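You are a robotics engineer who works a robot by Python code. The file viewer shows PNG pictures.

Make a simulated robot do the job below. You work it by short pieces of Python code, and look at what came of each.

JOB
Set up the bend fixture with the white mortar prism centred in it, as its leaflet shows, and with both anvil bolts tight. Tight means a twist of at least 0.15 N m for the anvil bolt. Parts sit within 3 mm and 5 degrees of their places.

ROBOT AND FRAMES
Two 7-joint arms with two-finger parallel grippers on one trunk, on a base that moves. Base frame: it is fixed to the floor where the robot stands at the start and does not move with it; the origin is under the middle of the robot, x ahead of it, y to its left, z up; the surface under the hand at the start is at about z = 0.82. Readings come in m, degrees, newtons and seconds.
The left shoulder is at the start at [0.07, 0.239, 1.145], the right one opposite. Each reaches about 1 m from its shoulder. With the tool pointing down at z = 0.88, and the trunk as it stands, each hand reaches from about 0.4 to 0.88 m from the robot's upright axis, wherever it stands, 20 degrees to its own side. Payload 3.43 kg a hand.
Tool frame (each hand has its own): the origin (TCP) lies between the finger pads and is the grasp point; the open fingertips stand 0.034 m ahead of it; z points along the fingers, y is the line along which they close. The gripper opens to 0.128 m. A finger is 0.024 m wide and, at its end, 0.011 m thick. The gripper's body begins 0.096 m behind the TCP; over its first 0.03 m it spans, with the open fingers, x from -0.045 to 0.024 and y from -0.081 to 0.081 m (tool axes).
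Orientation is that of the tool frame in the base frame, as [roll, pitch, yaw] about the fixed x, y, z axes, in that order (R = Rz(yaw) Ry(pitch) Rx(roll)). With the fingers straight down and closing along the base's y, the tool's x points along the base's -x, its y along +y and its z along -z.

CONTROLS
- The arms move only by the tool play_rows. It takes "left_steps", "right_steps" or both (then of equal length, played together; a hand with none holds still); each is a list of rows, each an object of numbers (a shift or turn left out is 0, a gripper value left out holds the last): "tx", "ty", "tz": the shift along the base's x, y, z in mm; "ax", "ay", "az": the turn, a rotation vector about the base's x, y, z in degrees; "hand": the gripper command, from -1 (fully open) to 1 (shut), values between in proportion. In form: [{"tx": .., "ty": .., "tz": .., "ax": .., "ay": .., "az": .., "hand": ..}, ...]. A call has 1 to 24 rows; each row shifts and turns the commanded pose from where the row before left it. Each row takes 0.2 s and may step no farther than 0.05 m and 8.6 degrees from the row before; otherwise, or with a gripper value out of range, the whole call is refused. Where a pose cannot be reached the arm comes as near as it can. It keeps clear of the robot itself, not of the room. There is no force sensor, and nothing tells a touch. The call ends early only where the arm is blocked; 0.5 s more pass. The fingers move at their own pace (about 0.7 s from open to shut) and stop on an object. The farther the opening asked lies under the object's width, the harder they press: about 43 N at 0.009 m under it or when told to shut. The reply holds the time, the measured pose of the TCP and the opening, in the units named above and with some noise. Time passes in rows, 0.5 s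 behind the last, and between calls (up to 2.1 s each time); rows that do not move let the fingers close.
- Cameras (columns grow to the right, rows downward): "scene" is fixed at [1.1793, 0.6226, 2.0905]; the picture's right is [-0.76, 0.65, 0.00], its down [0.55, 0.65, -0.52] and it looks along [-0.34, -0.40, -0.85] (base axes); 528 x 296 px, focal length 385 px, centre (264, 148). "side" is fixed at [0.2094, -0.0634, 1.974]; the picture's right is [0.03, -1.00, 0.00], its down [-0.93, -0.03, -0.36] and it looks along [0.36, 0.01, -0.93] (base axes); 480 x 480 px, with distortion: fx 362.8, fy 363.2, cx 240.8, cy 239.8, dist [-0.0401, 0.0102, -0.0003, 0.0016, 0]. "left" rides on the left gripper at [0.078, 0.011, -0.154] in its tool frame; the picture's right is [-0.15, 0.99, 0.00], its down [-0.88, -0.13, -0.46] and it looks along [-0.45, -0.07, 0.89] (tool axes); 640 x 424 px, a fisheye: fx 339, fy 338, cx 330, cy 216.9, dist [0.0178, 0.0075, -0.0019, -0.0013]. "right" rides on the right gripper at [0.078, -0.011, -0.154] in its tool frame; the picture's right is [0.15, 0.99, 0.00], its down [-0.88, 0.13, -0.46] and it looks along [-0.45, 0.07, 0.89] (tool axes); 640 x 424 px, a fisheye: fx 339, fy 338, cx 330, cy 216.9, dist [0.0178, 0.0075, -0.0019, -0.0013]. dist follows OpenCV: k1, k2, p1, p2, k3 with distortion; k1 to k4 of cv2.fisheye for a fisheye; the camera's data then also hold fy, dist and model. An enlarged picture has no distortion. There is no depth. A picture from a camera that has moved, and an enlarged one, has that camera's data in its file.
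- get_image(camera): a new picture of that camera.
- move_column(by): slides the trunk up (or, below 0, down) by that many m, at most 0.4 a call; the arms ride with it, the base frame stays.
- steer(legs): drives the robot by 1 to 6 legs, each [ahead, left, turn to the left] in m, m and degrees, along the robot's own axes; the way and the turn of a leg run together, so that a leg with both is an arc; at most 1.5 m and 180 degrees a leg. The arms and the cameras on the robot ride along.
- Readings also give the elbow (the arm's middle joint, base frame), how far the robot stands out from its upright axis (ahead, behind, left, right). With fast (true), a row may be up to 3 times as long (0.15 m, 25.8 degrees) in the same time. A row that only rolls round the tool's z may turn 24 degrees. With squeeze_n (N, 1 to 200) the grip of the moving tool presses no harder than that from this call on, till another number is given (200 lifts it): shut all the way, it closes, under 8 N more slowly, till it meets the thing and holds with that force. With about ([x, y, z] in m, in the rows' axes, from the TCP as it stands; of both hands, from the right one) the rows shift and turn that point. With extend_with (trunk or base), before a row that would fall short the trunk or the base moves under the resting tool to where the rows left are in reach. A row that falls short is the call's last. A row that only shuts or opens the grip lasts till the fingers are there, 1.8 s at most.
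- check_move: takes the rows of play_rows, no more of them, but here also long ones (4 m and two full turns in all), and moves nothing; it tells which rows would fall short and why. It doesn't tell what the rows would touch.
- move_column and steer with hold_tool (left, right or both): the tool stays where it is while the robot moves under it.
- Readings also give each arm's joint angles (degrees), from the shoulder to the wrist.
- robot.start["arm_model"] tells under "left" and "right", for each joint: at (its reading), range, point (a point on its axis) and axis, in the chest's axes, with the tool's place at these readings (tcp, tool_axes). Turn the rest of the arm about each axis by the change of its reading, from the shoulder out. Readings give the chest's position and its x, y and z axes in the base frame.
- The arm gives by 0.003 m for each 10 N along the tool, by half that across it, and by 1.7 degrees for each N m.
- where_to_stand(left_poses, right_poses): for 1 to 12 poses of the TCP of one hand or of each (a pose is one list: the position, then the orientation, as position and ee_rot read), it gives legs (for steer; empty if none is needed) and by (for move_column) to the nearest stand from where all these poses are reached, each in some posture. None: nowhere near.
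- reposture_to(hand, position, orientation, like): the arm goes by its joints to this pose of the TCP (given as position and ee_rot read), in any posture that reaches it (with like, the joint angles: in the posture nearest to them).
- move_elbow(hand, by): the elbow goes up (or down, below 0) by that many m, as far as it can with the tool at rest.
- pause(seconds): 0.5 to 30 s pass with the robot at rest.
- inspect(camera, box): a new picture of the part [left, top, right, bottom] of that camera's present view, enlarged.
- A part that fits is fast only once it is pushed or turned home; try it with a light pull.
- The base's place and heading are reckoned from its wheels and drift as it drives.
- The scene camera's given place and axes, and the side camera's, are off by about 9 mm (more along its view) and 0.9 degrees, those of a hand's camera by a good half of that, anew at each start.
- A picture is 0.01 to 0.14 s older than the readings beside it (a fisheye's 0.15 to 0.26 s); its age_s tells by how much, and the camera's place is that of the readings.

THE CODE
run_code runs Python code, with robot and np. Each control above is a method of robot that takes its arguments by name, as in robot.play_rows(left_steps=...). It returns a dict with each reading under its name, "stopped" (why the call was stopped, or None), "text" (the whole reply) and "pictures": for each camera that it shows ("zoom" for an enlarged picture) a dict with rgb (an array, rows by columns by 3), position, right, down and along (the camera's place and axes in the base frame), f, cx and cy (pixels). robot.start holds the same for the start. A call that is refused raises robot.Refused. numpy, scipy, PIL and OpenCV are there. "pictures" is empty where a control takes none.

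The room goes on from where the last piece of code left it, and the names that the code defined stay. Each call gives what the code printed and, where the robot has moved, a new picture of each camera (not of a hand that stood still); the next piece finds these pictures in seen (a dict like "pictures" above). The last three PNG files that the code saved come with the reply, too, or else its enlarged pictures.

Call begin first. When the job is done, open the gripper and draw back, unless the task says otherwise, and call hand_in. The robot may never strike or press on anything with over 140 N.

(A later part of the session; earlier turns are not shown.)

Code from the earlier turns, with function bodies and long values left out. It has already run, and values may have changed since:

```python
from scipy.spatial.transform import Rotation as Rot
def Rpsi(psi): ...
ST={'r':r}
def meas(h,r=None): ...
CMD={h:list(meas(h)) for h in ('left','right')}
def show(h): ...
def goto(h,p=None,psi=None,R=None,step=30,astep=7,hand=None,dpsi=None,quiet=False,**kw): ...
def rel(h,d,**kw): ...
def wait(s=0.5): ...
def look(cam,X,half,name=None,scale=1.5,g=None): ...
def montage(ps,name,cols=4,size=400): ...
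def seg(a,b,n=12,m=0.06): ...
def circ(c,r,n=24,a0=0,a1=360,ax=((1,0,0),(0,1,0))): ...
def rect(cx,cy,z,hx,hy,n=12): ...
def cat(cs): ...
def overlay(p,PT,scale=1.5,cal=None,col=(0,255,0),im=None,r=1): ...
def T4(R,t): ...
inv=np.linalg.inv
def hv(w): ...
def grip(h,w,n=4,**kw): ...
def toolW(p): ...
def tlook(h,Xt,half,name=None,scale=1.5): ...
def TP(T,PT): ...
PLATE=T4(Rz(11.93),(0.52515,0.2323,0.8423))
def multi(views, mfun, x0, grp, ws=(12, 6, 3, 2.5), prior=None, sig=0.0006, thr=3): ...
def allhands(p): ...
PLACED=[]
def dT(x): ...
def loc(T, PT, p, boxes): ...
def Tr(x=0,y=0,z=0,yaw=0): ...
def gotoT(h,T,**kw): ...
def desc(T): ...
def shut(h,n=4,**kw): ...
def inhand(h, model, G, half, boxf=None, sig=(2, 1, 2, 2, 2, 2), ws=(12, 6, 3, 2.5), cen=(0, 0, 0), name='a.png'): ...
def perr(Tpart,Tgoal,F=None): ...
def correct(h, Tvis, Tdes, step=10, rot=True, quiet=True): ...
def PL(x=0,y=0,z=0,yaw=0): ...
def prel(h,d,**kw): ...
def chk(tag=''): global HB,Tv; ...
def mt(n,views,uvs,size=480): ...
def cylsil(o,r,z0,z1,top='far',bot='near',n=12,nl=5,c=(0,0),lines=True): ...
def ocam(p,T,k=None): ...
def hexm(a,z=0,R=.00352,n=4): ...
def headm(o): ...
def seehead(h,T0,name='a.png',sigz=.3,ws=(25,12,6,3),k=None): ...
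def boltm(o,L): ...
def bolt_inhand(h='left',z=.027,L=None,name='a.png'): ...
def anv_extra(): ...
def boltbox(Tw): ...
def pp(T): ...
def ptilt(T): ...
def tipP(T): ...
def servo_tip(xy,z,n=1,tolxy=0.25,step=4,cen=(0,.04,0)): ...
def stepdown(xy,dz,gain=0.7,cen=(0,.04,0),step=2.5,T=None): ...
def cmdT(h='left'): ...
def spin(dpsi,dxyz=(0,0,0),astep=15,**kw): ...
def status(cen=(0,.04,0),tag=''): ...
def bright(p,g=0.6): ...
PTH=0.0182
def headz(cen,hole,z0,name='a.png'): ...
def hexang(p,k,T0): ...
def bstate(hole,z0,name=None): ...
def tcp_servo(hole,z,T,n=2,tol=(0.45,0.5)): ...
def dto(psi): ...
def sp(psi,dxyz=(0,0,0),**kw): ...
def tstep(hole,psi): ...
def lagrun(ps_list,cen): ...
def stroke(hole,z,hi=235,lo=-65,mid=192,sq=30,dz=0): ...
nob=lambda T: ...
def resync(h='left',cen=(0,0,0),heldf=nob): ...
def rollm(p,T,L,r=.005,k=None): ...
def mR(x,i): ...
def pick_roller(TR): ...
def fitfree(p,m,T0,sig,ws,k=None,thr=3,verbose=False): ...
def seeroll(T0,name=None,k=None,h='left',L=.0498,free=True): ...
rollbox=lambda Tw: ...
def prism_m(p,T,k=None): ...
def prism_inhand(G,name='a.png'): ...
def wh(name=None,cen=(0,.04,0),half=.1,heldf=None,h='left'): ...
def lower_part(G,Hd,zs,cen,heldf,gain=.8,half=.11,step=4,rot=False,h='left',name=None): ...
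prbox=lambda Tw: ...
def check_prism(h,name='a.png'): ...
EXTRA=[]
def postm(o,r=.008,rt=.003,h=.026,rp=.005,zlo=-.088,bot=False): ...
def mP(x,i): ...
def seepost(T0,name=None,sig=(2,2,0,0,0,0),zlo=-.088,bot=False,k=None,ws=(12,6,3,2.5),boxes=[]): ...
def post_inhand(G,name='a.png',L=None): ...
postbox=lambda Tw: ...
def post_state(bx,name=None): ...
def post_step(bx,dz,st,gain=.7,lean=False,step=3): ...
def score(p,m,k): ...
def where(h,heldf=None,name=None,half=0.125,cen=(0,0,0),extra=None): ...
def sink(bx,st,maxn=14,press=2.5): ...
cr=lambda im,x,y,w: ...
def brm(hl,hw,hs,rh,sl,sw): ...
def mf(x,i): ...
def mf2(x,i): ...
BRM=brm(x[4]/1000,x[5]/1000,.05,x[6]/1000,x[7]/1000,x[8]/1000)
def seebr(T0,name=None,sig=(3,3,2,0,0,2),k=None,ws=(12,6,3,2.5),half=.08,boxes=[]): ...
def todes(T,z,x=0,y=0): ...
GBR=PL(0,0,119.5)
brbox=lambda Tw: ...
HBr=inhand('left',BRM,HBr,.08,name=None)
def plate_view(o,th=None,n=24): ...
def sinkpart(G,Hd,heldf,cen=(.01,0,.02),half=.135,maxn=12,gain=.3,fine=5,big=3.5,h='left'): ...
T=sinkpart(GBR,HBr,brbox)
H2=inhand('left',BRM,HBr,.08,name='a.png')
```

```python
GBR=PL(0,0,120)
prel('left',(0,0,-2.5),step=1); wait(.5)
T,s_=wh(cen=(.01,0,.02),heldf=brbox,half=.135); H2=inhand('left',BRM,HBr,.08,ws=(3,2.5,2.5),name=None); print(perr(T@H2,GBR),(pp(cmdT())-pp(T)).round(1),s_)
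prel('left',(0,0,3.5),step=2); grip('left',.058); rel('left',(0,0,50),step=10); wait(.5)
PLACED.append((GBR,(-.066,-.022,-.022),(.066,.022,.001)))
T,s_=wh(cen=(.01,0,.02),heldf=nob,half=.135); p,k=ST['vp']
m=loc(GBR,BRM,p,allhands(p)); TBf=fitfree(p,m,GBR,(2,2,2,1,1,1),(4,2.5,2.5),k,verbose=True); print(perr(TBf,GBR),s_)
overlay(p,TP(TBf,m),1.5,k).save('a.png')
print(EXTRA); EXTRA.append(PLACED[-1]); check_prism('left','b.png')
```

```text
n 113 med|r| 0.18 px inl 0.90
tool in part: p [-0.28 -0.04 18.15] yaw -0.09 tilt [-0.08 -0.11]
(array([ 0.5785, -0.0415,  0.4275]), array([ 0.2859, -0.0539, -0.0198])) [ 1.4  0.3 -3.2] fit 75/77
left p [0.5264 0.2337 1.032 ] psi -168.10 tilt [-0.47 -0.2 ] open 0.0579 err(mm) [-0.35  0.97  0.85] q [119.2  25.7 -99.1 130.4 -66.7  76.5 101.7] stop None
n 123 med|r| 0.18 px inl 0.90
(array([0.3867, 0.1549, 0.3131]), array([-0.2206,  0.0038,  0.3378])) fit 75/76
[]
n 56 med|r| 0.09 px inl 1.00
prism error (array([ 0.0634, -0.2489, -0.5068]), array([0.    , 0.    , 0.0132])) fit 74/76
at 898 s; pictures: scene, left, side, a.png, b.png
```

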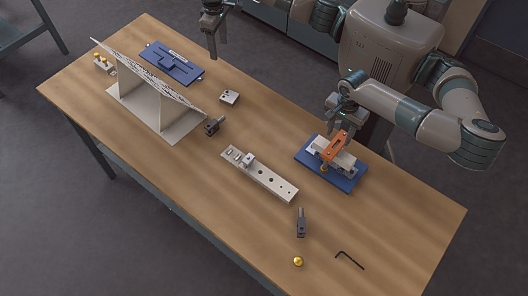

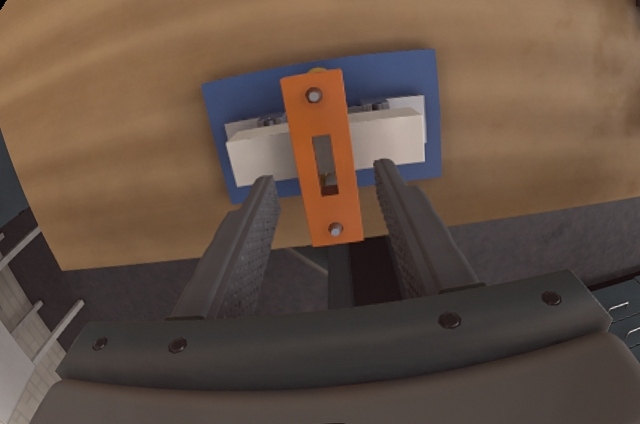

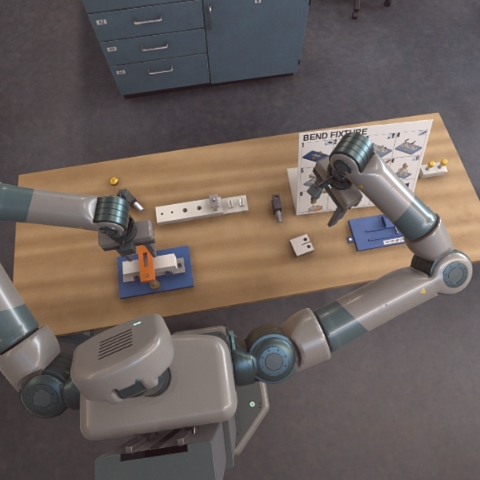

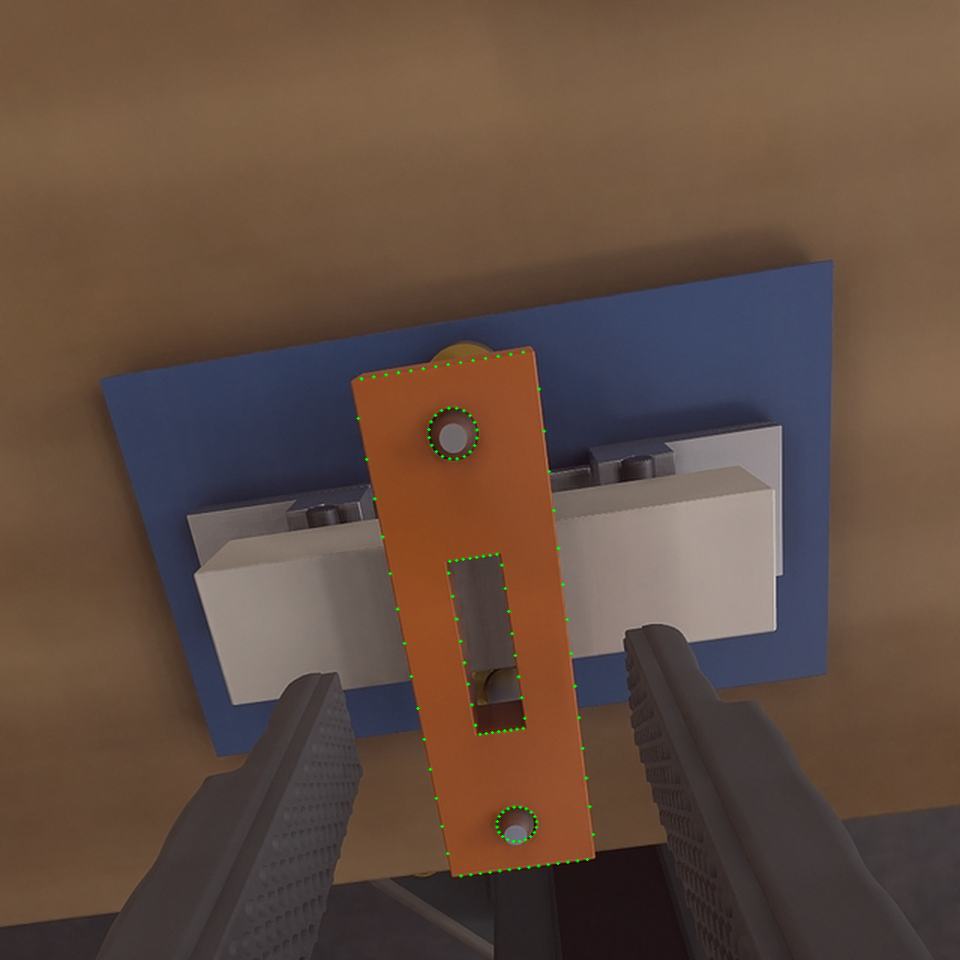

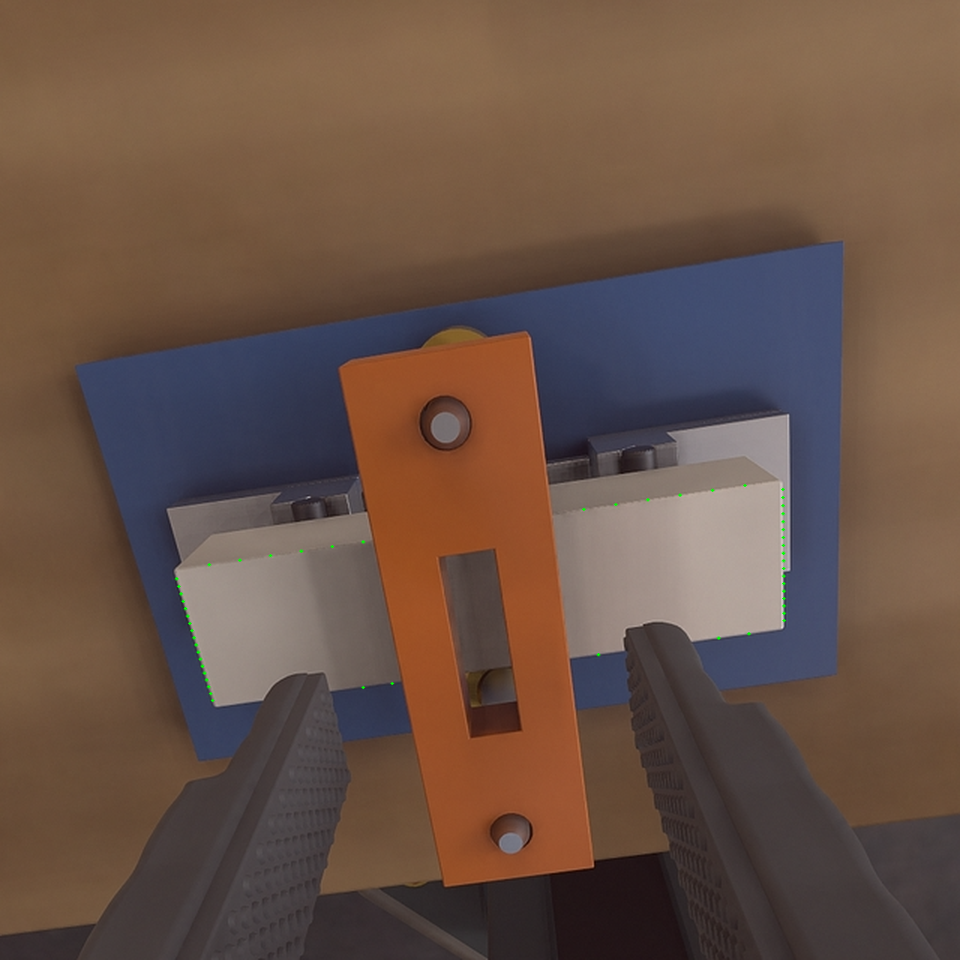

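```python
rel('left',(0,0,30),quiet=True); grip('left',.075)
CBL=np.array([.768,.0485,.875]); VL=[]
goto('left',(.70,.12,1.05),psi=170,quiet=True)
goto('left',(.775,.055,.99),psi=170); wait(.5); VL.append(look('left',CBL,.05))
goto('left',(.785,.03,.97),psi=135); wait(.5); VL.append(look('left',CBL,.05))
goto('left',(.775,.01,.97),psi=102); wait(.5); VL.append(look('left',CBL,.05))
goto('left',(.735,.03,.97),psi=50); wait(.5); VL.append(look('left',CBL,.05))
montage(VL,'a.png',2,640)
```

```text
left p [0.7739 0.0551 0.9896] psi 169.60 tilt [0.17 0.38] open 0.0749 err(mm) [-1.1  0.1 -0.4] q [104.7  -6.4 -99.6  69.  -72.6  85.2  53.1] stop None
left p [0.7838 0.0313 0.9703] psi 134.70 tilt [0.28 0.14] open 0.0749 err(mm) [-1.2  1.3  0.3] q [101.3  -9.8 -97.7  63.9 -76.2  86.1  17.2] stop None
left p [0.7748 0.0108 0.9703] psi 101.80 tilt [0.06 0.22] open 0.0749 err(mm) [-0.2  0.8  0.3] q [100.3 -11.8 -95.5  63.4 -77.9  87.6 -13.7] stop None
left p [0.7331 0.0308 0.9693] psi 49.80 tilt [ 0.31 -0.26] open 0.0749 err(mm) [-1.9  0.8 -0.7] q [ 99.2  -6.  -92.5  77.5 -80.8  88.2 -57.2] stop None
at 910 s; pictures: scene, left, side, a.png
```

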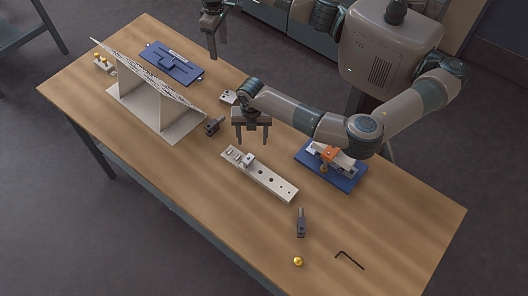

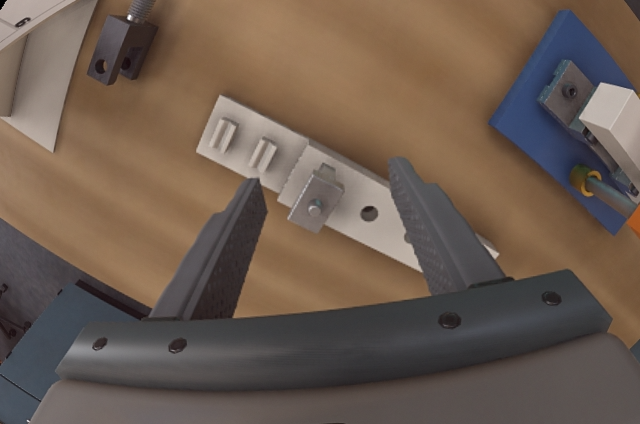

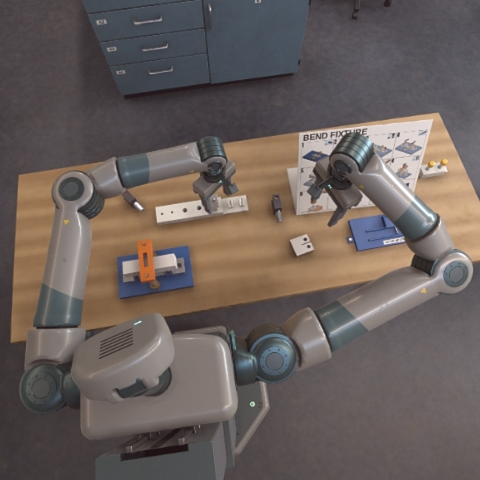

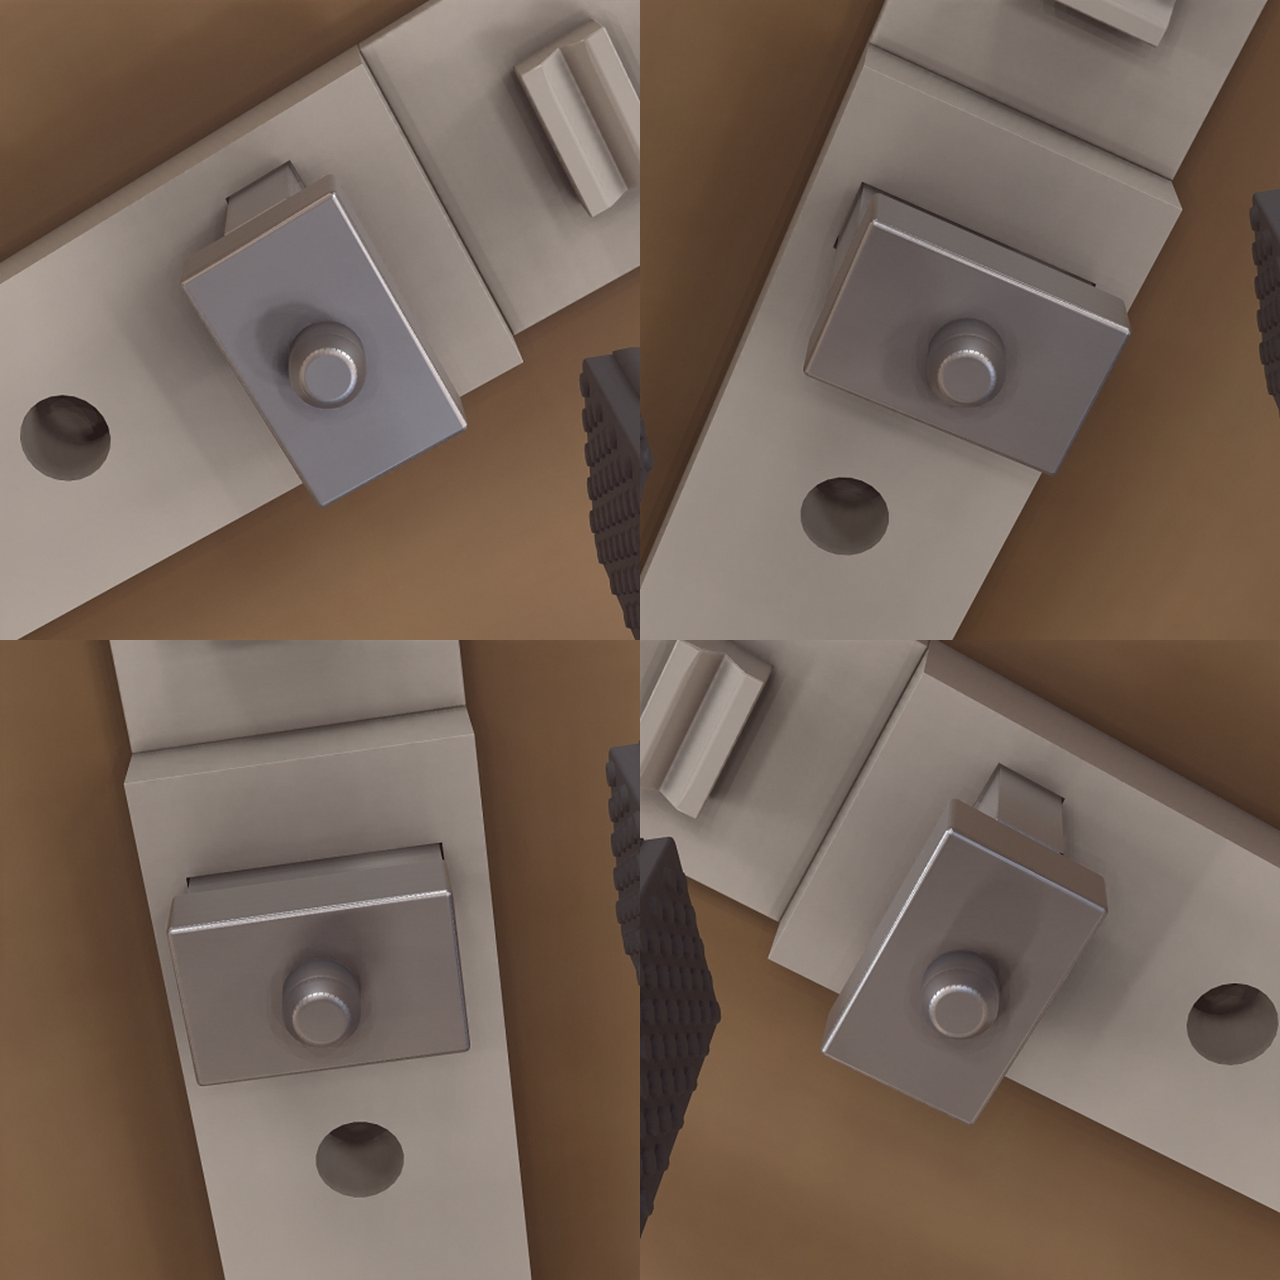

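```python
P1=mt('1',VL,[(182,285),(804,372),(198,1086),(972,1124)],640)
P2=mt('2',VL,[(334,192),(875,220),(169,930),(822,1050)],640)
P3=mt('3',VL,[(467,428),(1130,331),(450,890),(950,829)],640)
P4=mt('4',VL,[(322,506),(1054,475),(470,1050),(1107,910)],640)
Pp=mt('pin',VL,[(328,376),(965,378),(322,1020),(957,1013)],640)
c0=(P1+P2+P3+P4)/4; ax=(P1+P2-P3-P4)/2; yaw0=np.degrees(np.arctan2(ax[1],ax[0])); print(c0,yaw0,np.linalg.norm(ax),np.linalg.norm(P1-P2),np.linalg.norm(P3-P4))
def boxsil(o,hx,hy,z0,z1,n=10,vert=True,near_top=False):
    cs=[]
    for ax,s,h in((0,-1,hx),(0,1,hx),(1,-1,hy),(1,1,hy)):
        a,b=((s*hx,-hy),(s*hx,hy)) if ax==0 else ((-hx,s*hy),(hx,s*hy))
        out=s*o[ax]-h
        if out<=0: cs.append(seg(a+(z1,),b+(z1,),n,.08))
        else:
            cs.append(seg(a+(z0,),b+(z0,),n,.08))
            if near_top and out>.02: cs.append(seg(a+(z1,),b+(z1,),n,.08))
    return cs
def mf3(x,i):
    T=Tr(x[0]/1000,x[1]/1000,x[2]/1000,x[3])@dT([0,0,0,x[4],x[5],0]); hl,hw,th=x[6:9]/1000
    return TP(T,cat(boxsil(ocam(VL[i],T),hl,hw,-th,0,12)))
x,ks=multi(VL,mf3,np.r_[c0*1000,yaw0,0,0,22,14,12],[0,1,2,3],ws=(8,4,2.5,2.5),prior=lambda x:np.r_[x[4:6]*.5]); print(x.round(2))
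XL=x.copy(); montage([overlay(p,mf3(x,i),1,ks[i]) for i,p in enumerate(VL)],'a.png',2,640)
```

```text
1 [785.5  65.5 885.6] [0.5 0.2 1.2 0.8]
2 [791.1  38.9 885.2] [0.3 0.2 1.  0.7]
3 [749.   29.9 885.7] [0.5 0.2 0.8 0.6]
4 [743.3  56.4 885.7] [0.4 0.2 0.9 0.7]
pin [767.5  47.7 895.8] [0.4 0.3 0.7 0.7]
[0.7672 0.0477 0.8855] 12.128366690521576 0.043083259676831624 0.02713865459684011 0.027072319691237138
n 193 med|r| 0.17 px inl 0.87
[767.64  47.81 885.62  12.23   0.25   1.03  21.84  13.88  12.77]
at 910 s; pictures: a.png
```

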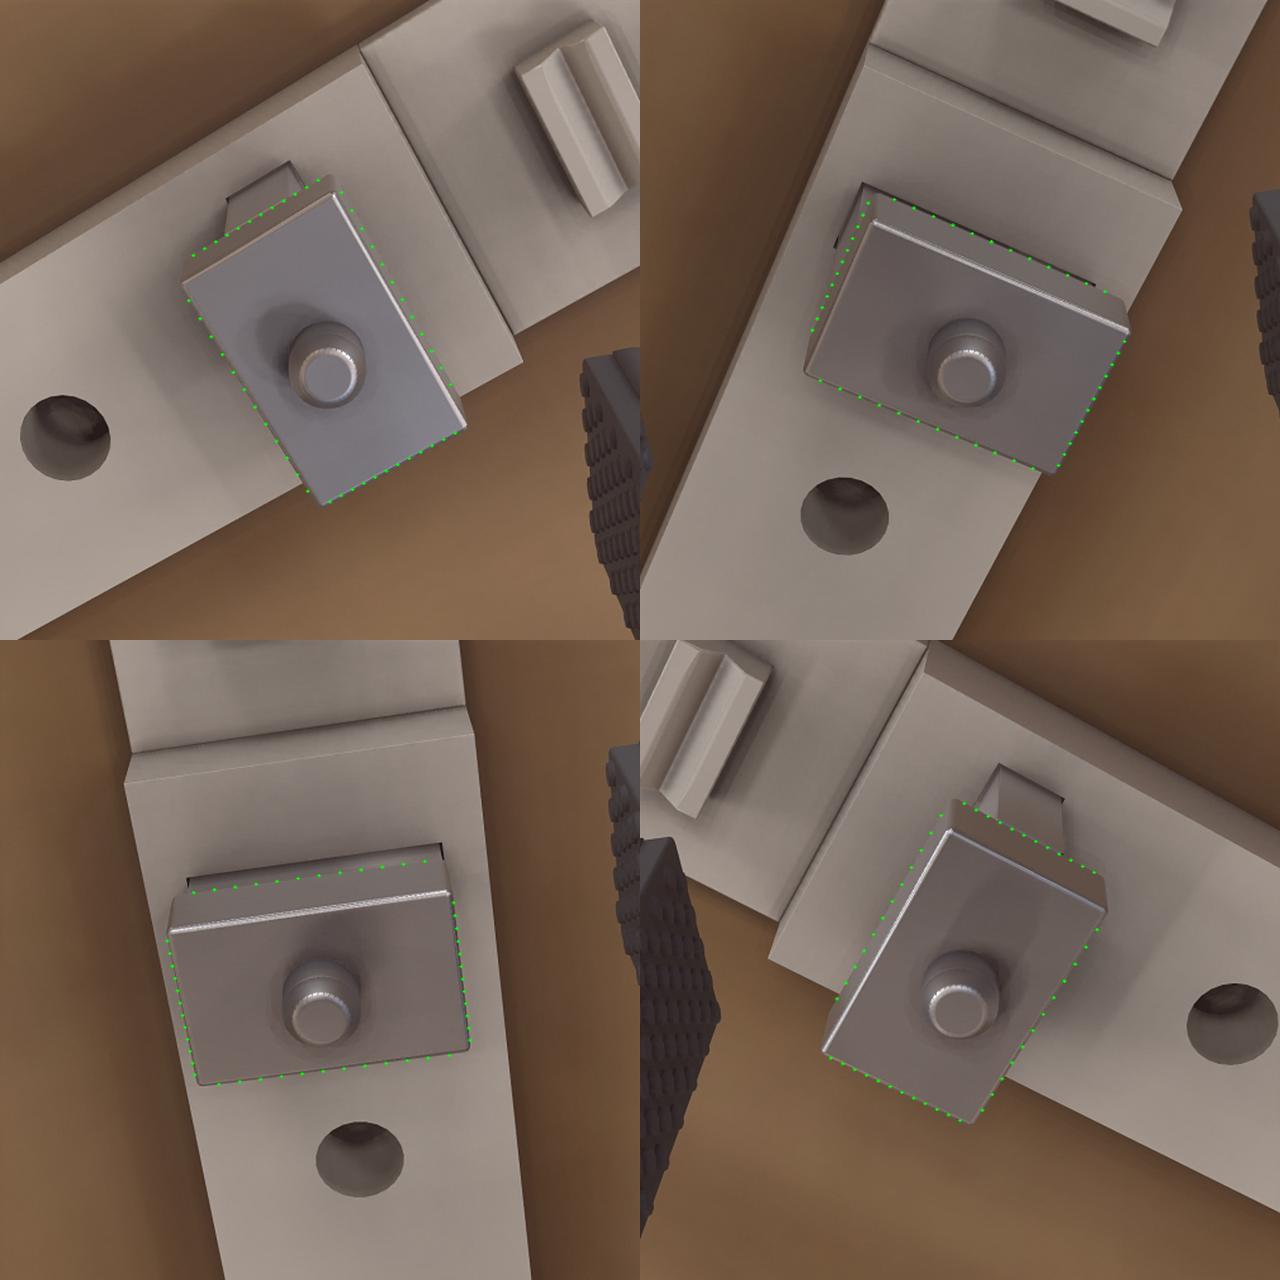

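```python
TL=Tr(XL[0]/1000,XL[1]/1000,.8852,XL[3])
def blm(o): return cat(boxsil(o,.022,.014,-.012,0,12,near_top=False)+[circ((0,0,.010),.004,16)])
def seebl(T0,name=None,sig=(3,3,0,0,0,2),k=None,ws=(10,5,3,2.5),half=.04,boxes=[]):
    p=look('left',(T0@[0,0,-.008,1])[:3],half); m=loc(T0,blm(ocam(p,T0,k)),p,allhands(p)+boxes)
    T=fitfree(p,m,T0,sig,ws,k,thr=2,verbose=True)
    if name: overlay(p,TP(T,m),1.5,k).save(name)
    return T,toolW(p)
def todes(T,z,x=0,y=0,psi=180): return T@Tr(x/1000,y/1000,z/1000)@T4(Rpsi(psi),(0,0,0))
gotoT('left',todes(TL,80,psi=90),hand=hv(.066)); gotoT('left',todes(TL,55,psi=90),step=12); wait(.5)
T,Tw=seebl(TL,'a.png'); print(desc(T),'| tool in part',desc(inv(T)@Tw))
```

```text
left p [0.7664 0.0471 0.9643] psi 102.00 tilt [0.39 0.08] open 0.0664 err(mm) [-1.24 -0.71 -0.9 ] q [100.5  -6.1 -96.4  71.3 -78.1  86.  -11.6] stop None
left p [0.7681 0.0482 0.9399] psi 101.90 tilt [0.29 0.06] open 0.0664 err(mm) [ 0.46  0.39 -0.3 ] q [ 98.6  -6.1 -97.6  71.7 -79.5  84.5 -11.4] stop None
n 57 med|r| 0.20 px inl 0.75
p [767.97  48.33 885.2 ] yaw 12.06 tilt [0. 0.] | tool in part p [-0.47  0.56 54.05] yaw -90.14 tilt [ 0.13 -0.02]
at 914 s; pictures: scene, left, side, a.png
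```

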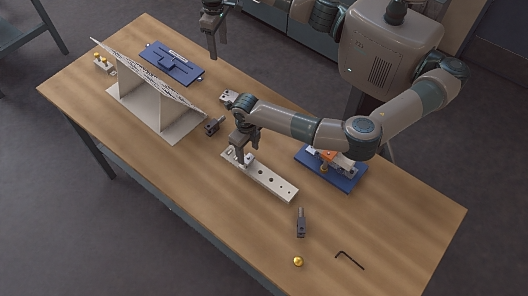

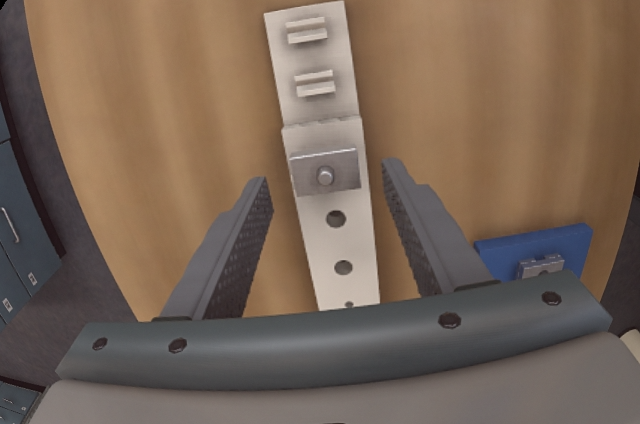

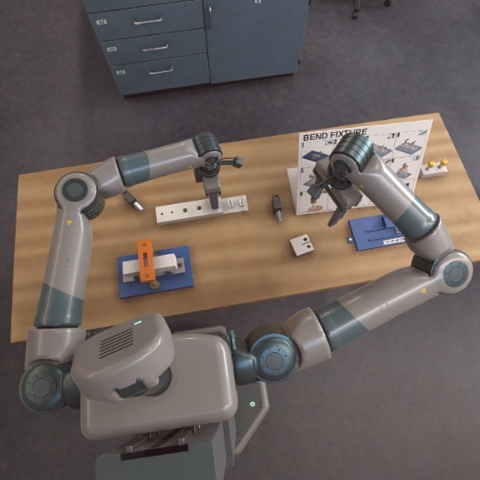

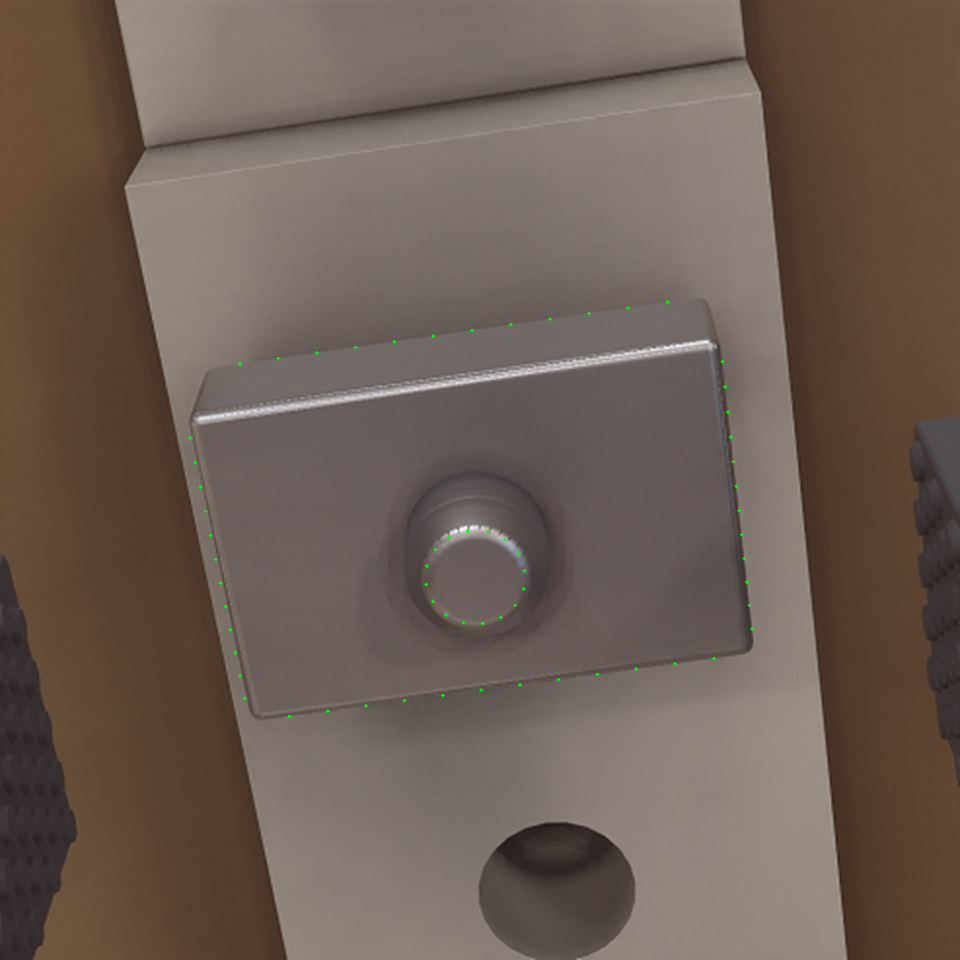

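```python
correct('left',Tw,todes(T,28,psi=90),step=8); wait(.5)
T,Tw=seebl(TL); print('tool in part',desc(inv(T)@Tw))
correct('left',Tw,todes(T,19,psi=90),step=4,rot=False); wait(.5)
T,Tw=seebl(TL,'b.png'); print('tool in part',desc(inv(T)@Tw))
HBl=inv(Tw)@T
shut('left',5,squeeze_n=30); show('left')
T,Tw=seebl(TL,'a.png'); print('tool in part',desc(inv(T)@Tw)); HBl=inv(Tw)@T
```

```text
n 59 med|r| 0.88 px inl 0.51
tool in part p [-1.65 -0.04 28.71] yaw -90.11 tilt [0.17 0.02]
n 60 med|r| 0.28 px inl 0.73
tool in part p [ 0.44 -0.07 18.98] yaw -90.07 tilt [ 0.16 -0.  ]
left p [0.7674 0.0489 0.9034] psi 102.20 tilt [0.08 0.12] open 0.0438 err(mm) [-2.42  1.16 -1.03] q [ 95.8  -6.3 -99.4  71.5 -81.6  82.2 -10.8] stop None
n 37 med|r| 0.71 px inl 0.68
tool in part p [-0.04  0.04 19.  ] yaw -90.05 tilt [0.15 0.09]
at 920 s; pictures: scene, left, side, b.png, a.png
```

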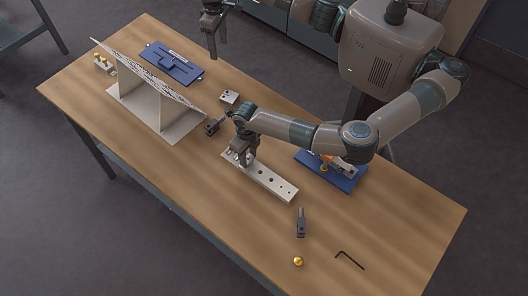

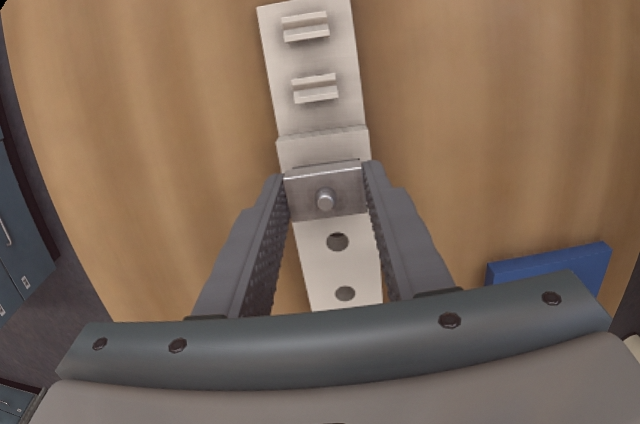

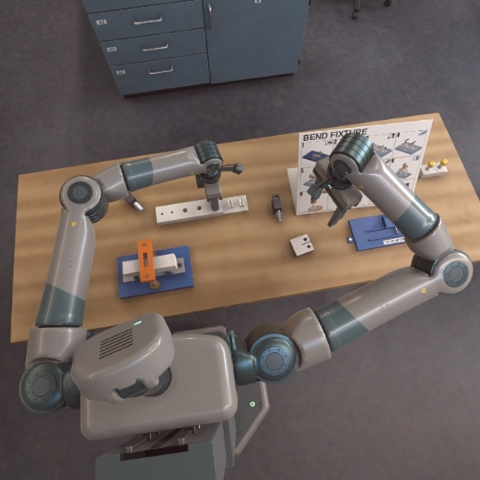

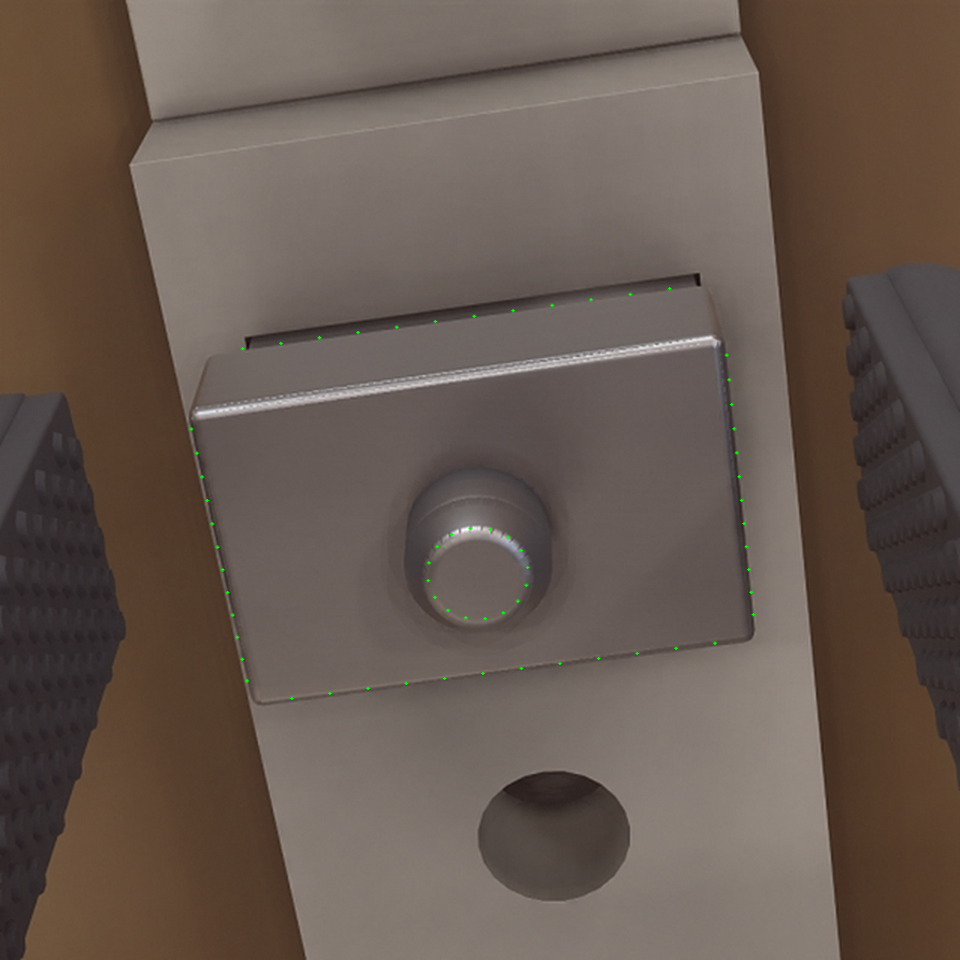

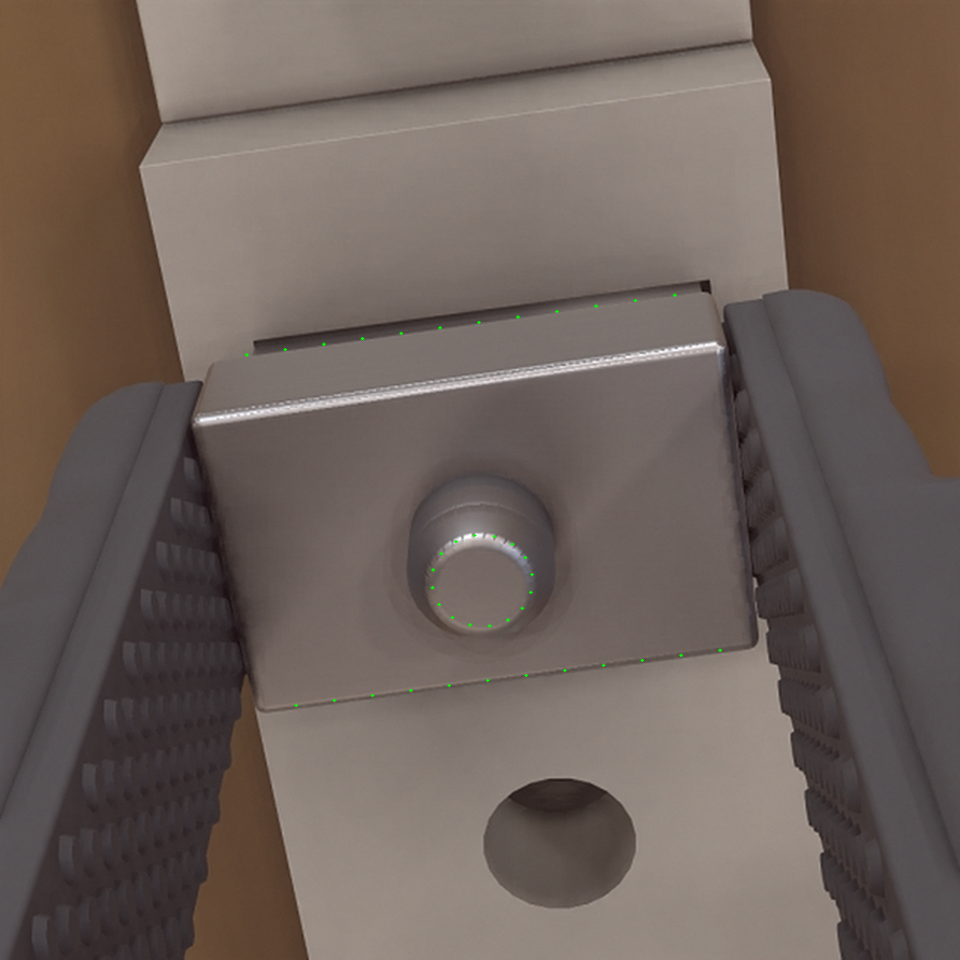

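```python
ims=[tlook('left',(0,0,.04),.045)]
rel('left',(0,0,10),step=2.5); wait(.5); ims.append(tlook('left',(0,0,.04),.045))
rel('left',(0,0,18),step=4); wait(.5); ims.append(tlook('left',(0,0,.04),.045))
rel('left',(0,0,50),step=12); wait(.5); ims.append(tlook('left',(0,0,.04),.045))
montage(ims,'a.png',2,640)
look('scene',CMD['left'][0]+[0,0,-.045],.07,'b.png',2); show('right')
```

```text
left p [0.768  0.0472 0.9121] psi 102.30 tilt [-0.34  0.13] open 0.0438 err(mm) [-1.82 -0.54 -2.33] q [ 96.3  -6.4 -98.8  71.  -80.8  83.1 -11.4] stop None
left p [0.7682 0.049  0.9317] psi 102.10 tilt [-0.02  0.1 ] open 0.0438 err(mm) [-1.62  1.26 -0.73] q [ 97.9  -6.2 -97.8  71.2 -79.9  84.2 -11.4] stop None
left p [0.7677 0.0494 0.9808] psi 102.10 tilt [-0.02  0.1 ] open 0.0438 err(mm) [-2.12  1.66 -1.63] q [101.5  -6.2 -95.2  70.3 -77.3  87.7 -12. ] stop None
right p [ 0.6404 -0.2728  1.1184] psi -59.90 tilt [0.26 0.15] open 0.0746 err(mm) [ 0.4 -2.8 -1.6] q [112.8  76.5 -79.5 118.1 -68.7 115.4 -63.2] stop None
at 925 s; pictures: scene, left, side, a.png, b.png
```

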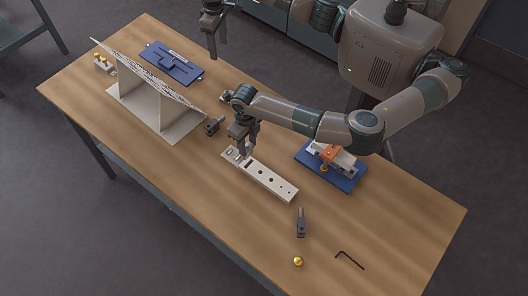

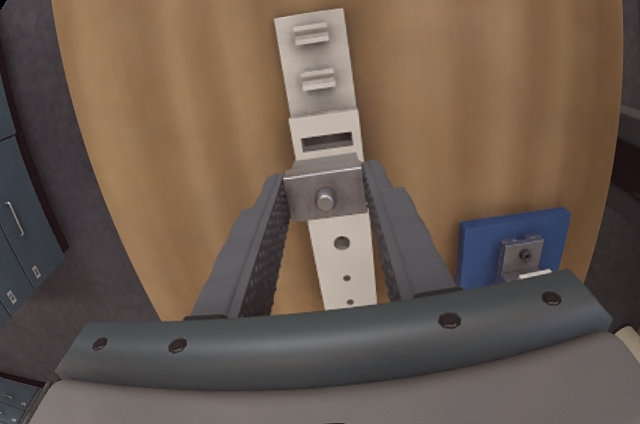

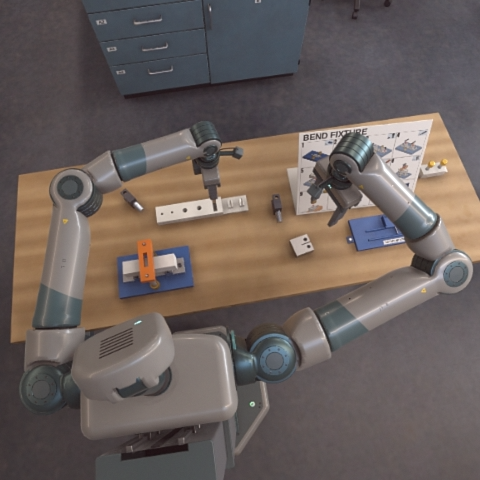

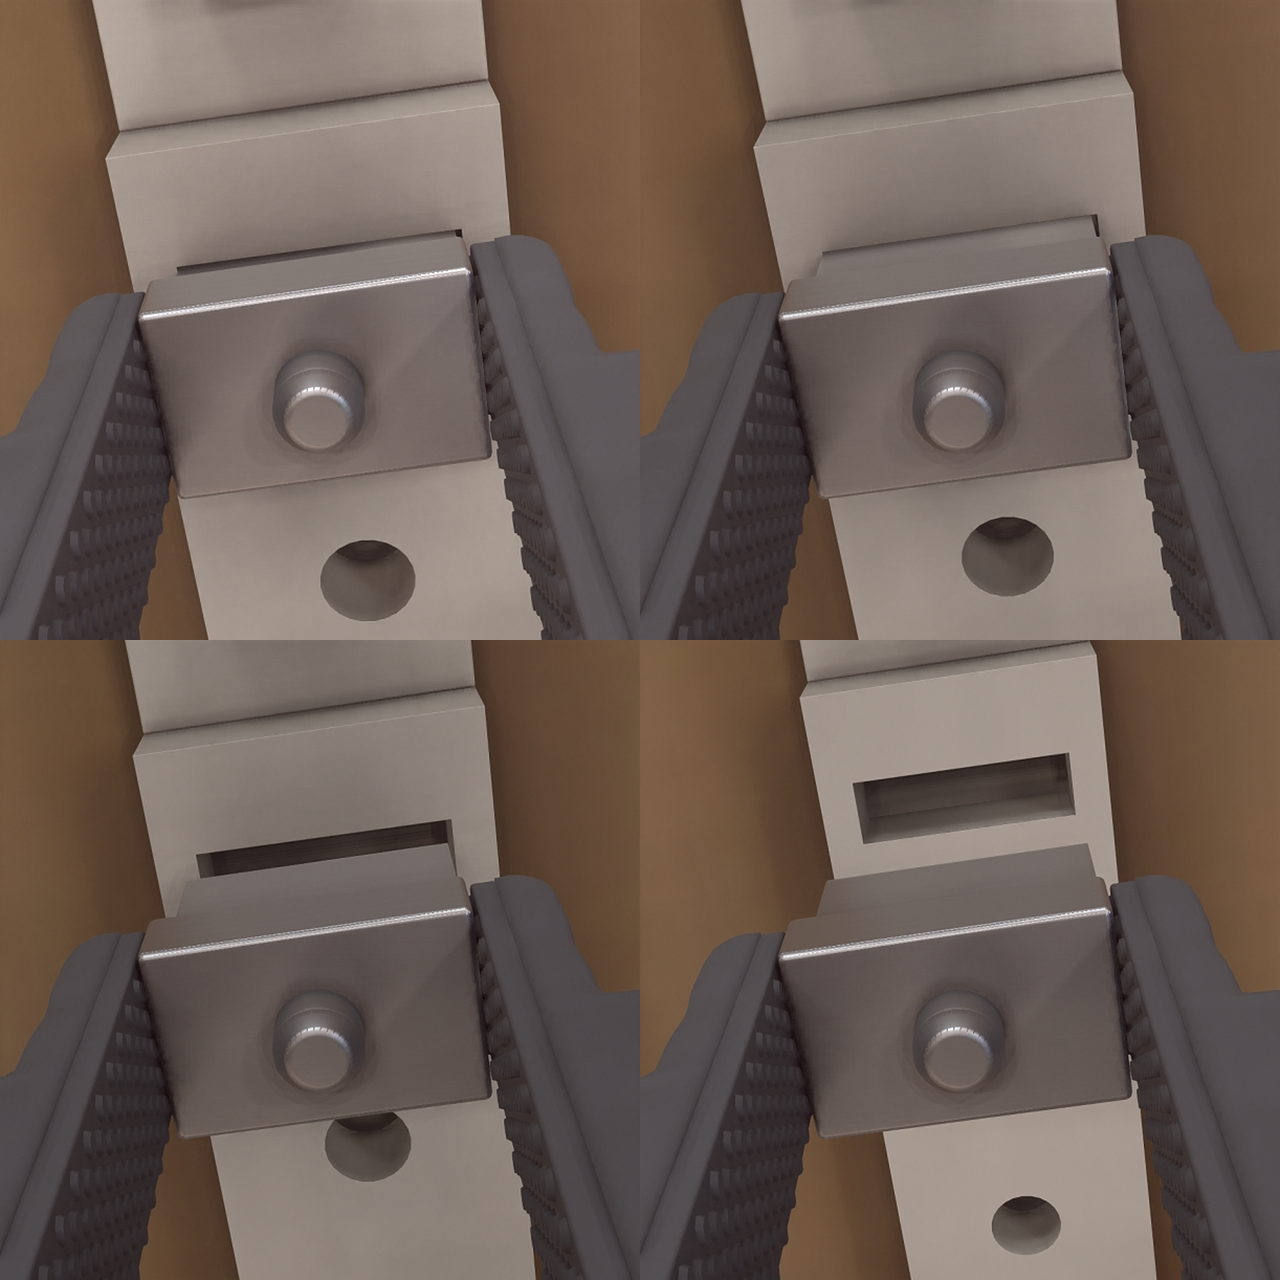

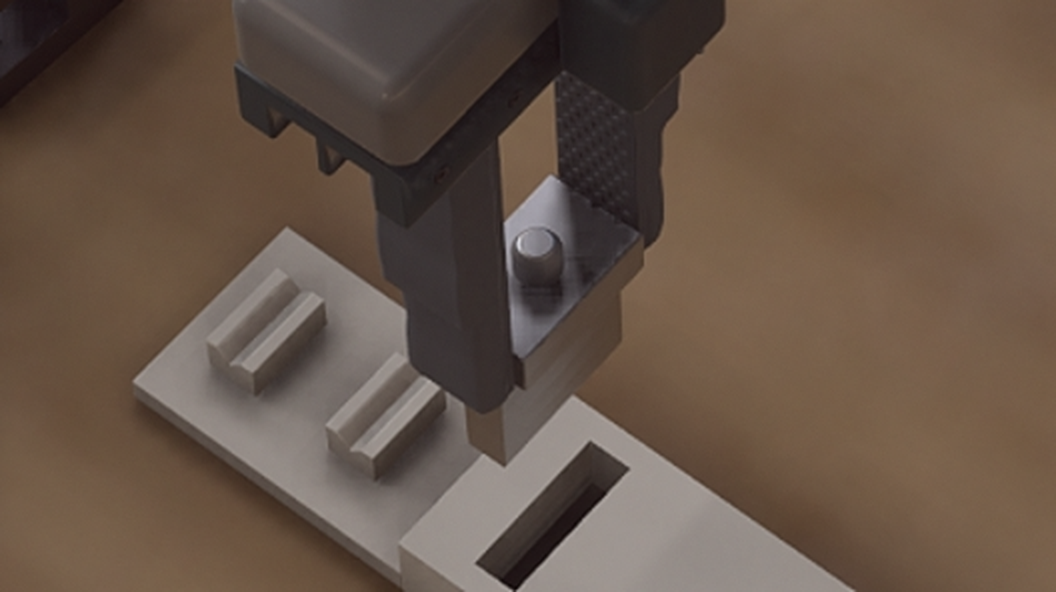

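```python
def Rlook(psi,tilt,side=0):
    R=Rpsi(psi); return R@Rot.from_euler('y',-tilt,degrees=True).as_matrix()@Rot.from_euler('x',side,degrees=True).as_matrix()
def tryrows(h,wps):
    p0,R0=CMD[h]; rows=[]
    for p,R in wps:
        d=(np.array(p)-p0)*1000; rv=Rot.from_matrix(R@R0.T).as_rotvec(degrees=True)
        rows.append(dict(zip(('tx','ty','tz','ax','ay','az'),map(float,np.r_[d,rv])))); p0,R0=np.array(p),R
    return robot.check_move(**{h+'_steps':rows})['text']
R1=Rlook(100,45); print(R1.round(2))
for wps in ([((.64,-.17,1.10),Rpsi(-10)),((.62,-.15,1.08),Rlook(50,20)),((.60,-.10,1.03),R1)],
            [((.64,-.17,1.10),Rpsi(-10)),((.60,-.10,1.03),Rlook(10,0,-40))],
            [((.64,-.17,1.10),Rpsi(-10)),((.60,-.10,1.03),Rlook(10,0,40))]):
    print(wps[-1][1][:,2].round(2),tryrows('right',wps))
print(ST['r']['text'])
```

```text
[[ 0.12 -0.98 -0.12]
 [-0.7  -0.17  0.7 ]
 [-0.71  0.   -0.71]]
[-0.12  0.7  -0.71] right hand would fall short: row 3 (row 3: joint 7 at its end (1 is at the shoulder); short by 0.056 m and 43.0 degrees; another posture of the arm reaches the last pose; with extend_with the robot looks for a place from which the rows are in reach)
[-0.11  0.63 -0.77] every row is in reach
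[ 0.11 -0.63 -0.77] every row is in reach
t: 925.0
left_position: [0.7677, 0.0495, 0.9807]
left_ee_rot: [180.0, 0.1, -77.9]
left_opening: 0.0438
left_joint angles: [101.5, -6.2, -95.2, 70.3, -77.2, 87.7, -12.0]
left_elbow: [0.5971, 0.3463, 1.225]
right_position: [0.6404, -0.2728, 1.1184]
right_ee_rot: [179.7, 0.0, 120.1]
right_opening: 0.0746
right_joint angles: [112.8, 76.5, -79.5, 118.1, -68.7, 115.4, -63.2]
right_elbow: [0.4469, -0.5054, 1.2008]
trunk travel left (down, up): [-0.625, 0.315]
robot x, y, heading: [0.146, 0.1045, 10.2]
stands out: [0.669, 0.299, 0.303, 0.727]
chest position: [0.1511, 0.1, 1.1452]
chest axes: [[0.9848, 0.1738, -0.004], [-0.1738, 0.9848, 0.0025], [0.0044, -0.0018, 1.0]]
at 925 s; pictures: scene, side
```

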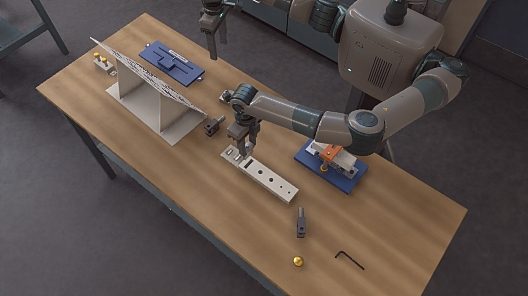

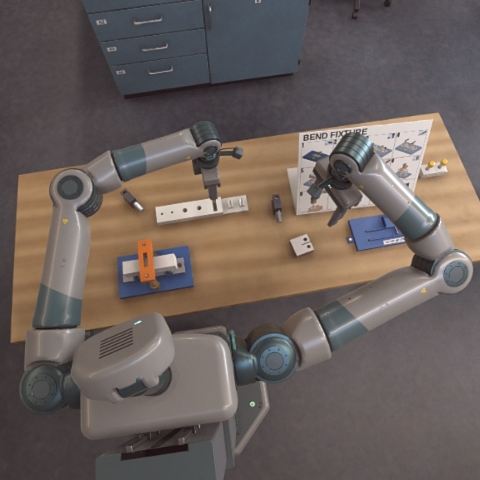

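```python
goto('left',(None,None,1.09),step=25,quiet=True); goto('left',(.68,.17,1.10),psi=135,step=25)
RO=Rlook(10,0,-60)
print(tryrows('right',[((.64,-.17,1.10),Rpsi(-10)),((.60,-.10,1.05),Rlook(10,0,-35)),((.60,-.06,.99),RO)]))
goto('right',(.64,-.17,1.10),psi=-10,hand=hv(.03)); goto('right',(.60,-.10,1.05),R=Rlook(10,0,-35)); goto('right',(.60,-.06,.99),R=RO); wait(.5)
Tb=T4(*meas('left')[::-1])@HBl
pR=look('right',(Tb@[0,0,-.025,1])[:3],.05,'a.png')
```

```text
left p [0.6793 0.1702 1.1002] psi 134.70 tilt [0.21 0.21] open 0.0438 err(mm) [-0.7  0.2  0.2] q [114.3  13.3 -92.3  96.1 -66.6  90.9  27.1] stop None
every row is in reach
right p [ 0.641  -0.1722  1.099 ] psi -9.90 tilt [0.02 0.1 ] open 0.0303 err(mm) [ 1.  -2.2 -1. ] q [108.8  66.2 -78.6 123.6 -67.1 108.8 -98. ] stop None
right p [ 0.6012 -0.1011  1.0484] psi 9.83 tilt [-5.73 32.36] open 0.0303 err(mm) [ 1.2 -1.1 -1.6] q [  91.9   78.4  -73.6  129.9  -57.1   75.4 -127.1] stop None
right p [ 0.6001 -0.0633  0.9902] psi 9.90 tilt [-8.57 49.08] open 0.0303 err(mm) [ 0.1 -3.3  0.2] q [  73.5   82.6  -78.7  128.1  -42.3   50.  -156. ] stop None
at 934 s; pictures: scene, right, left, side, a.png
```

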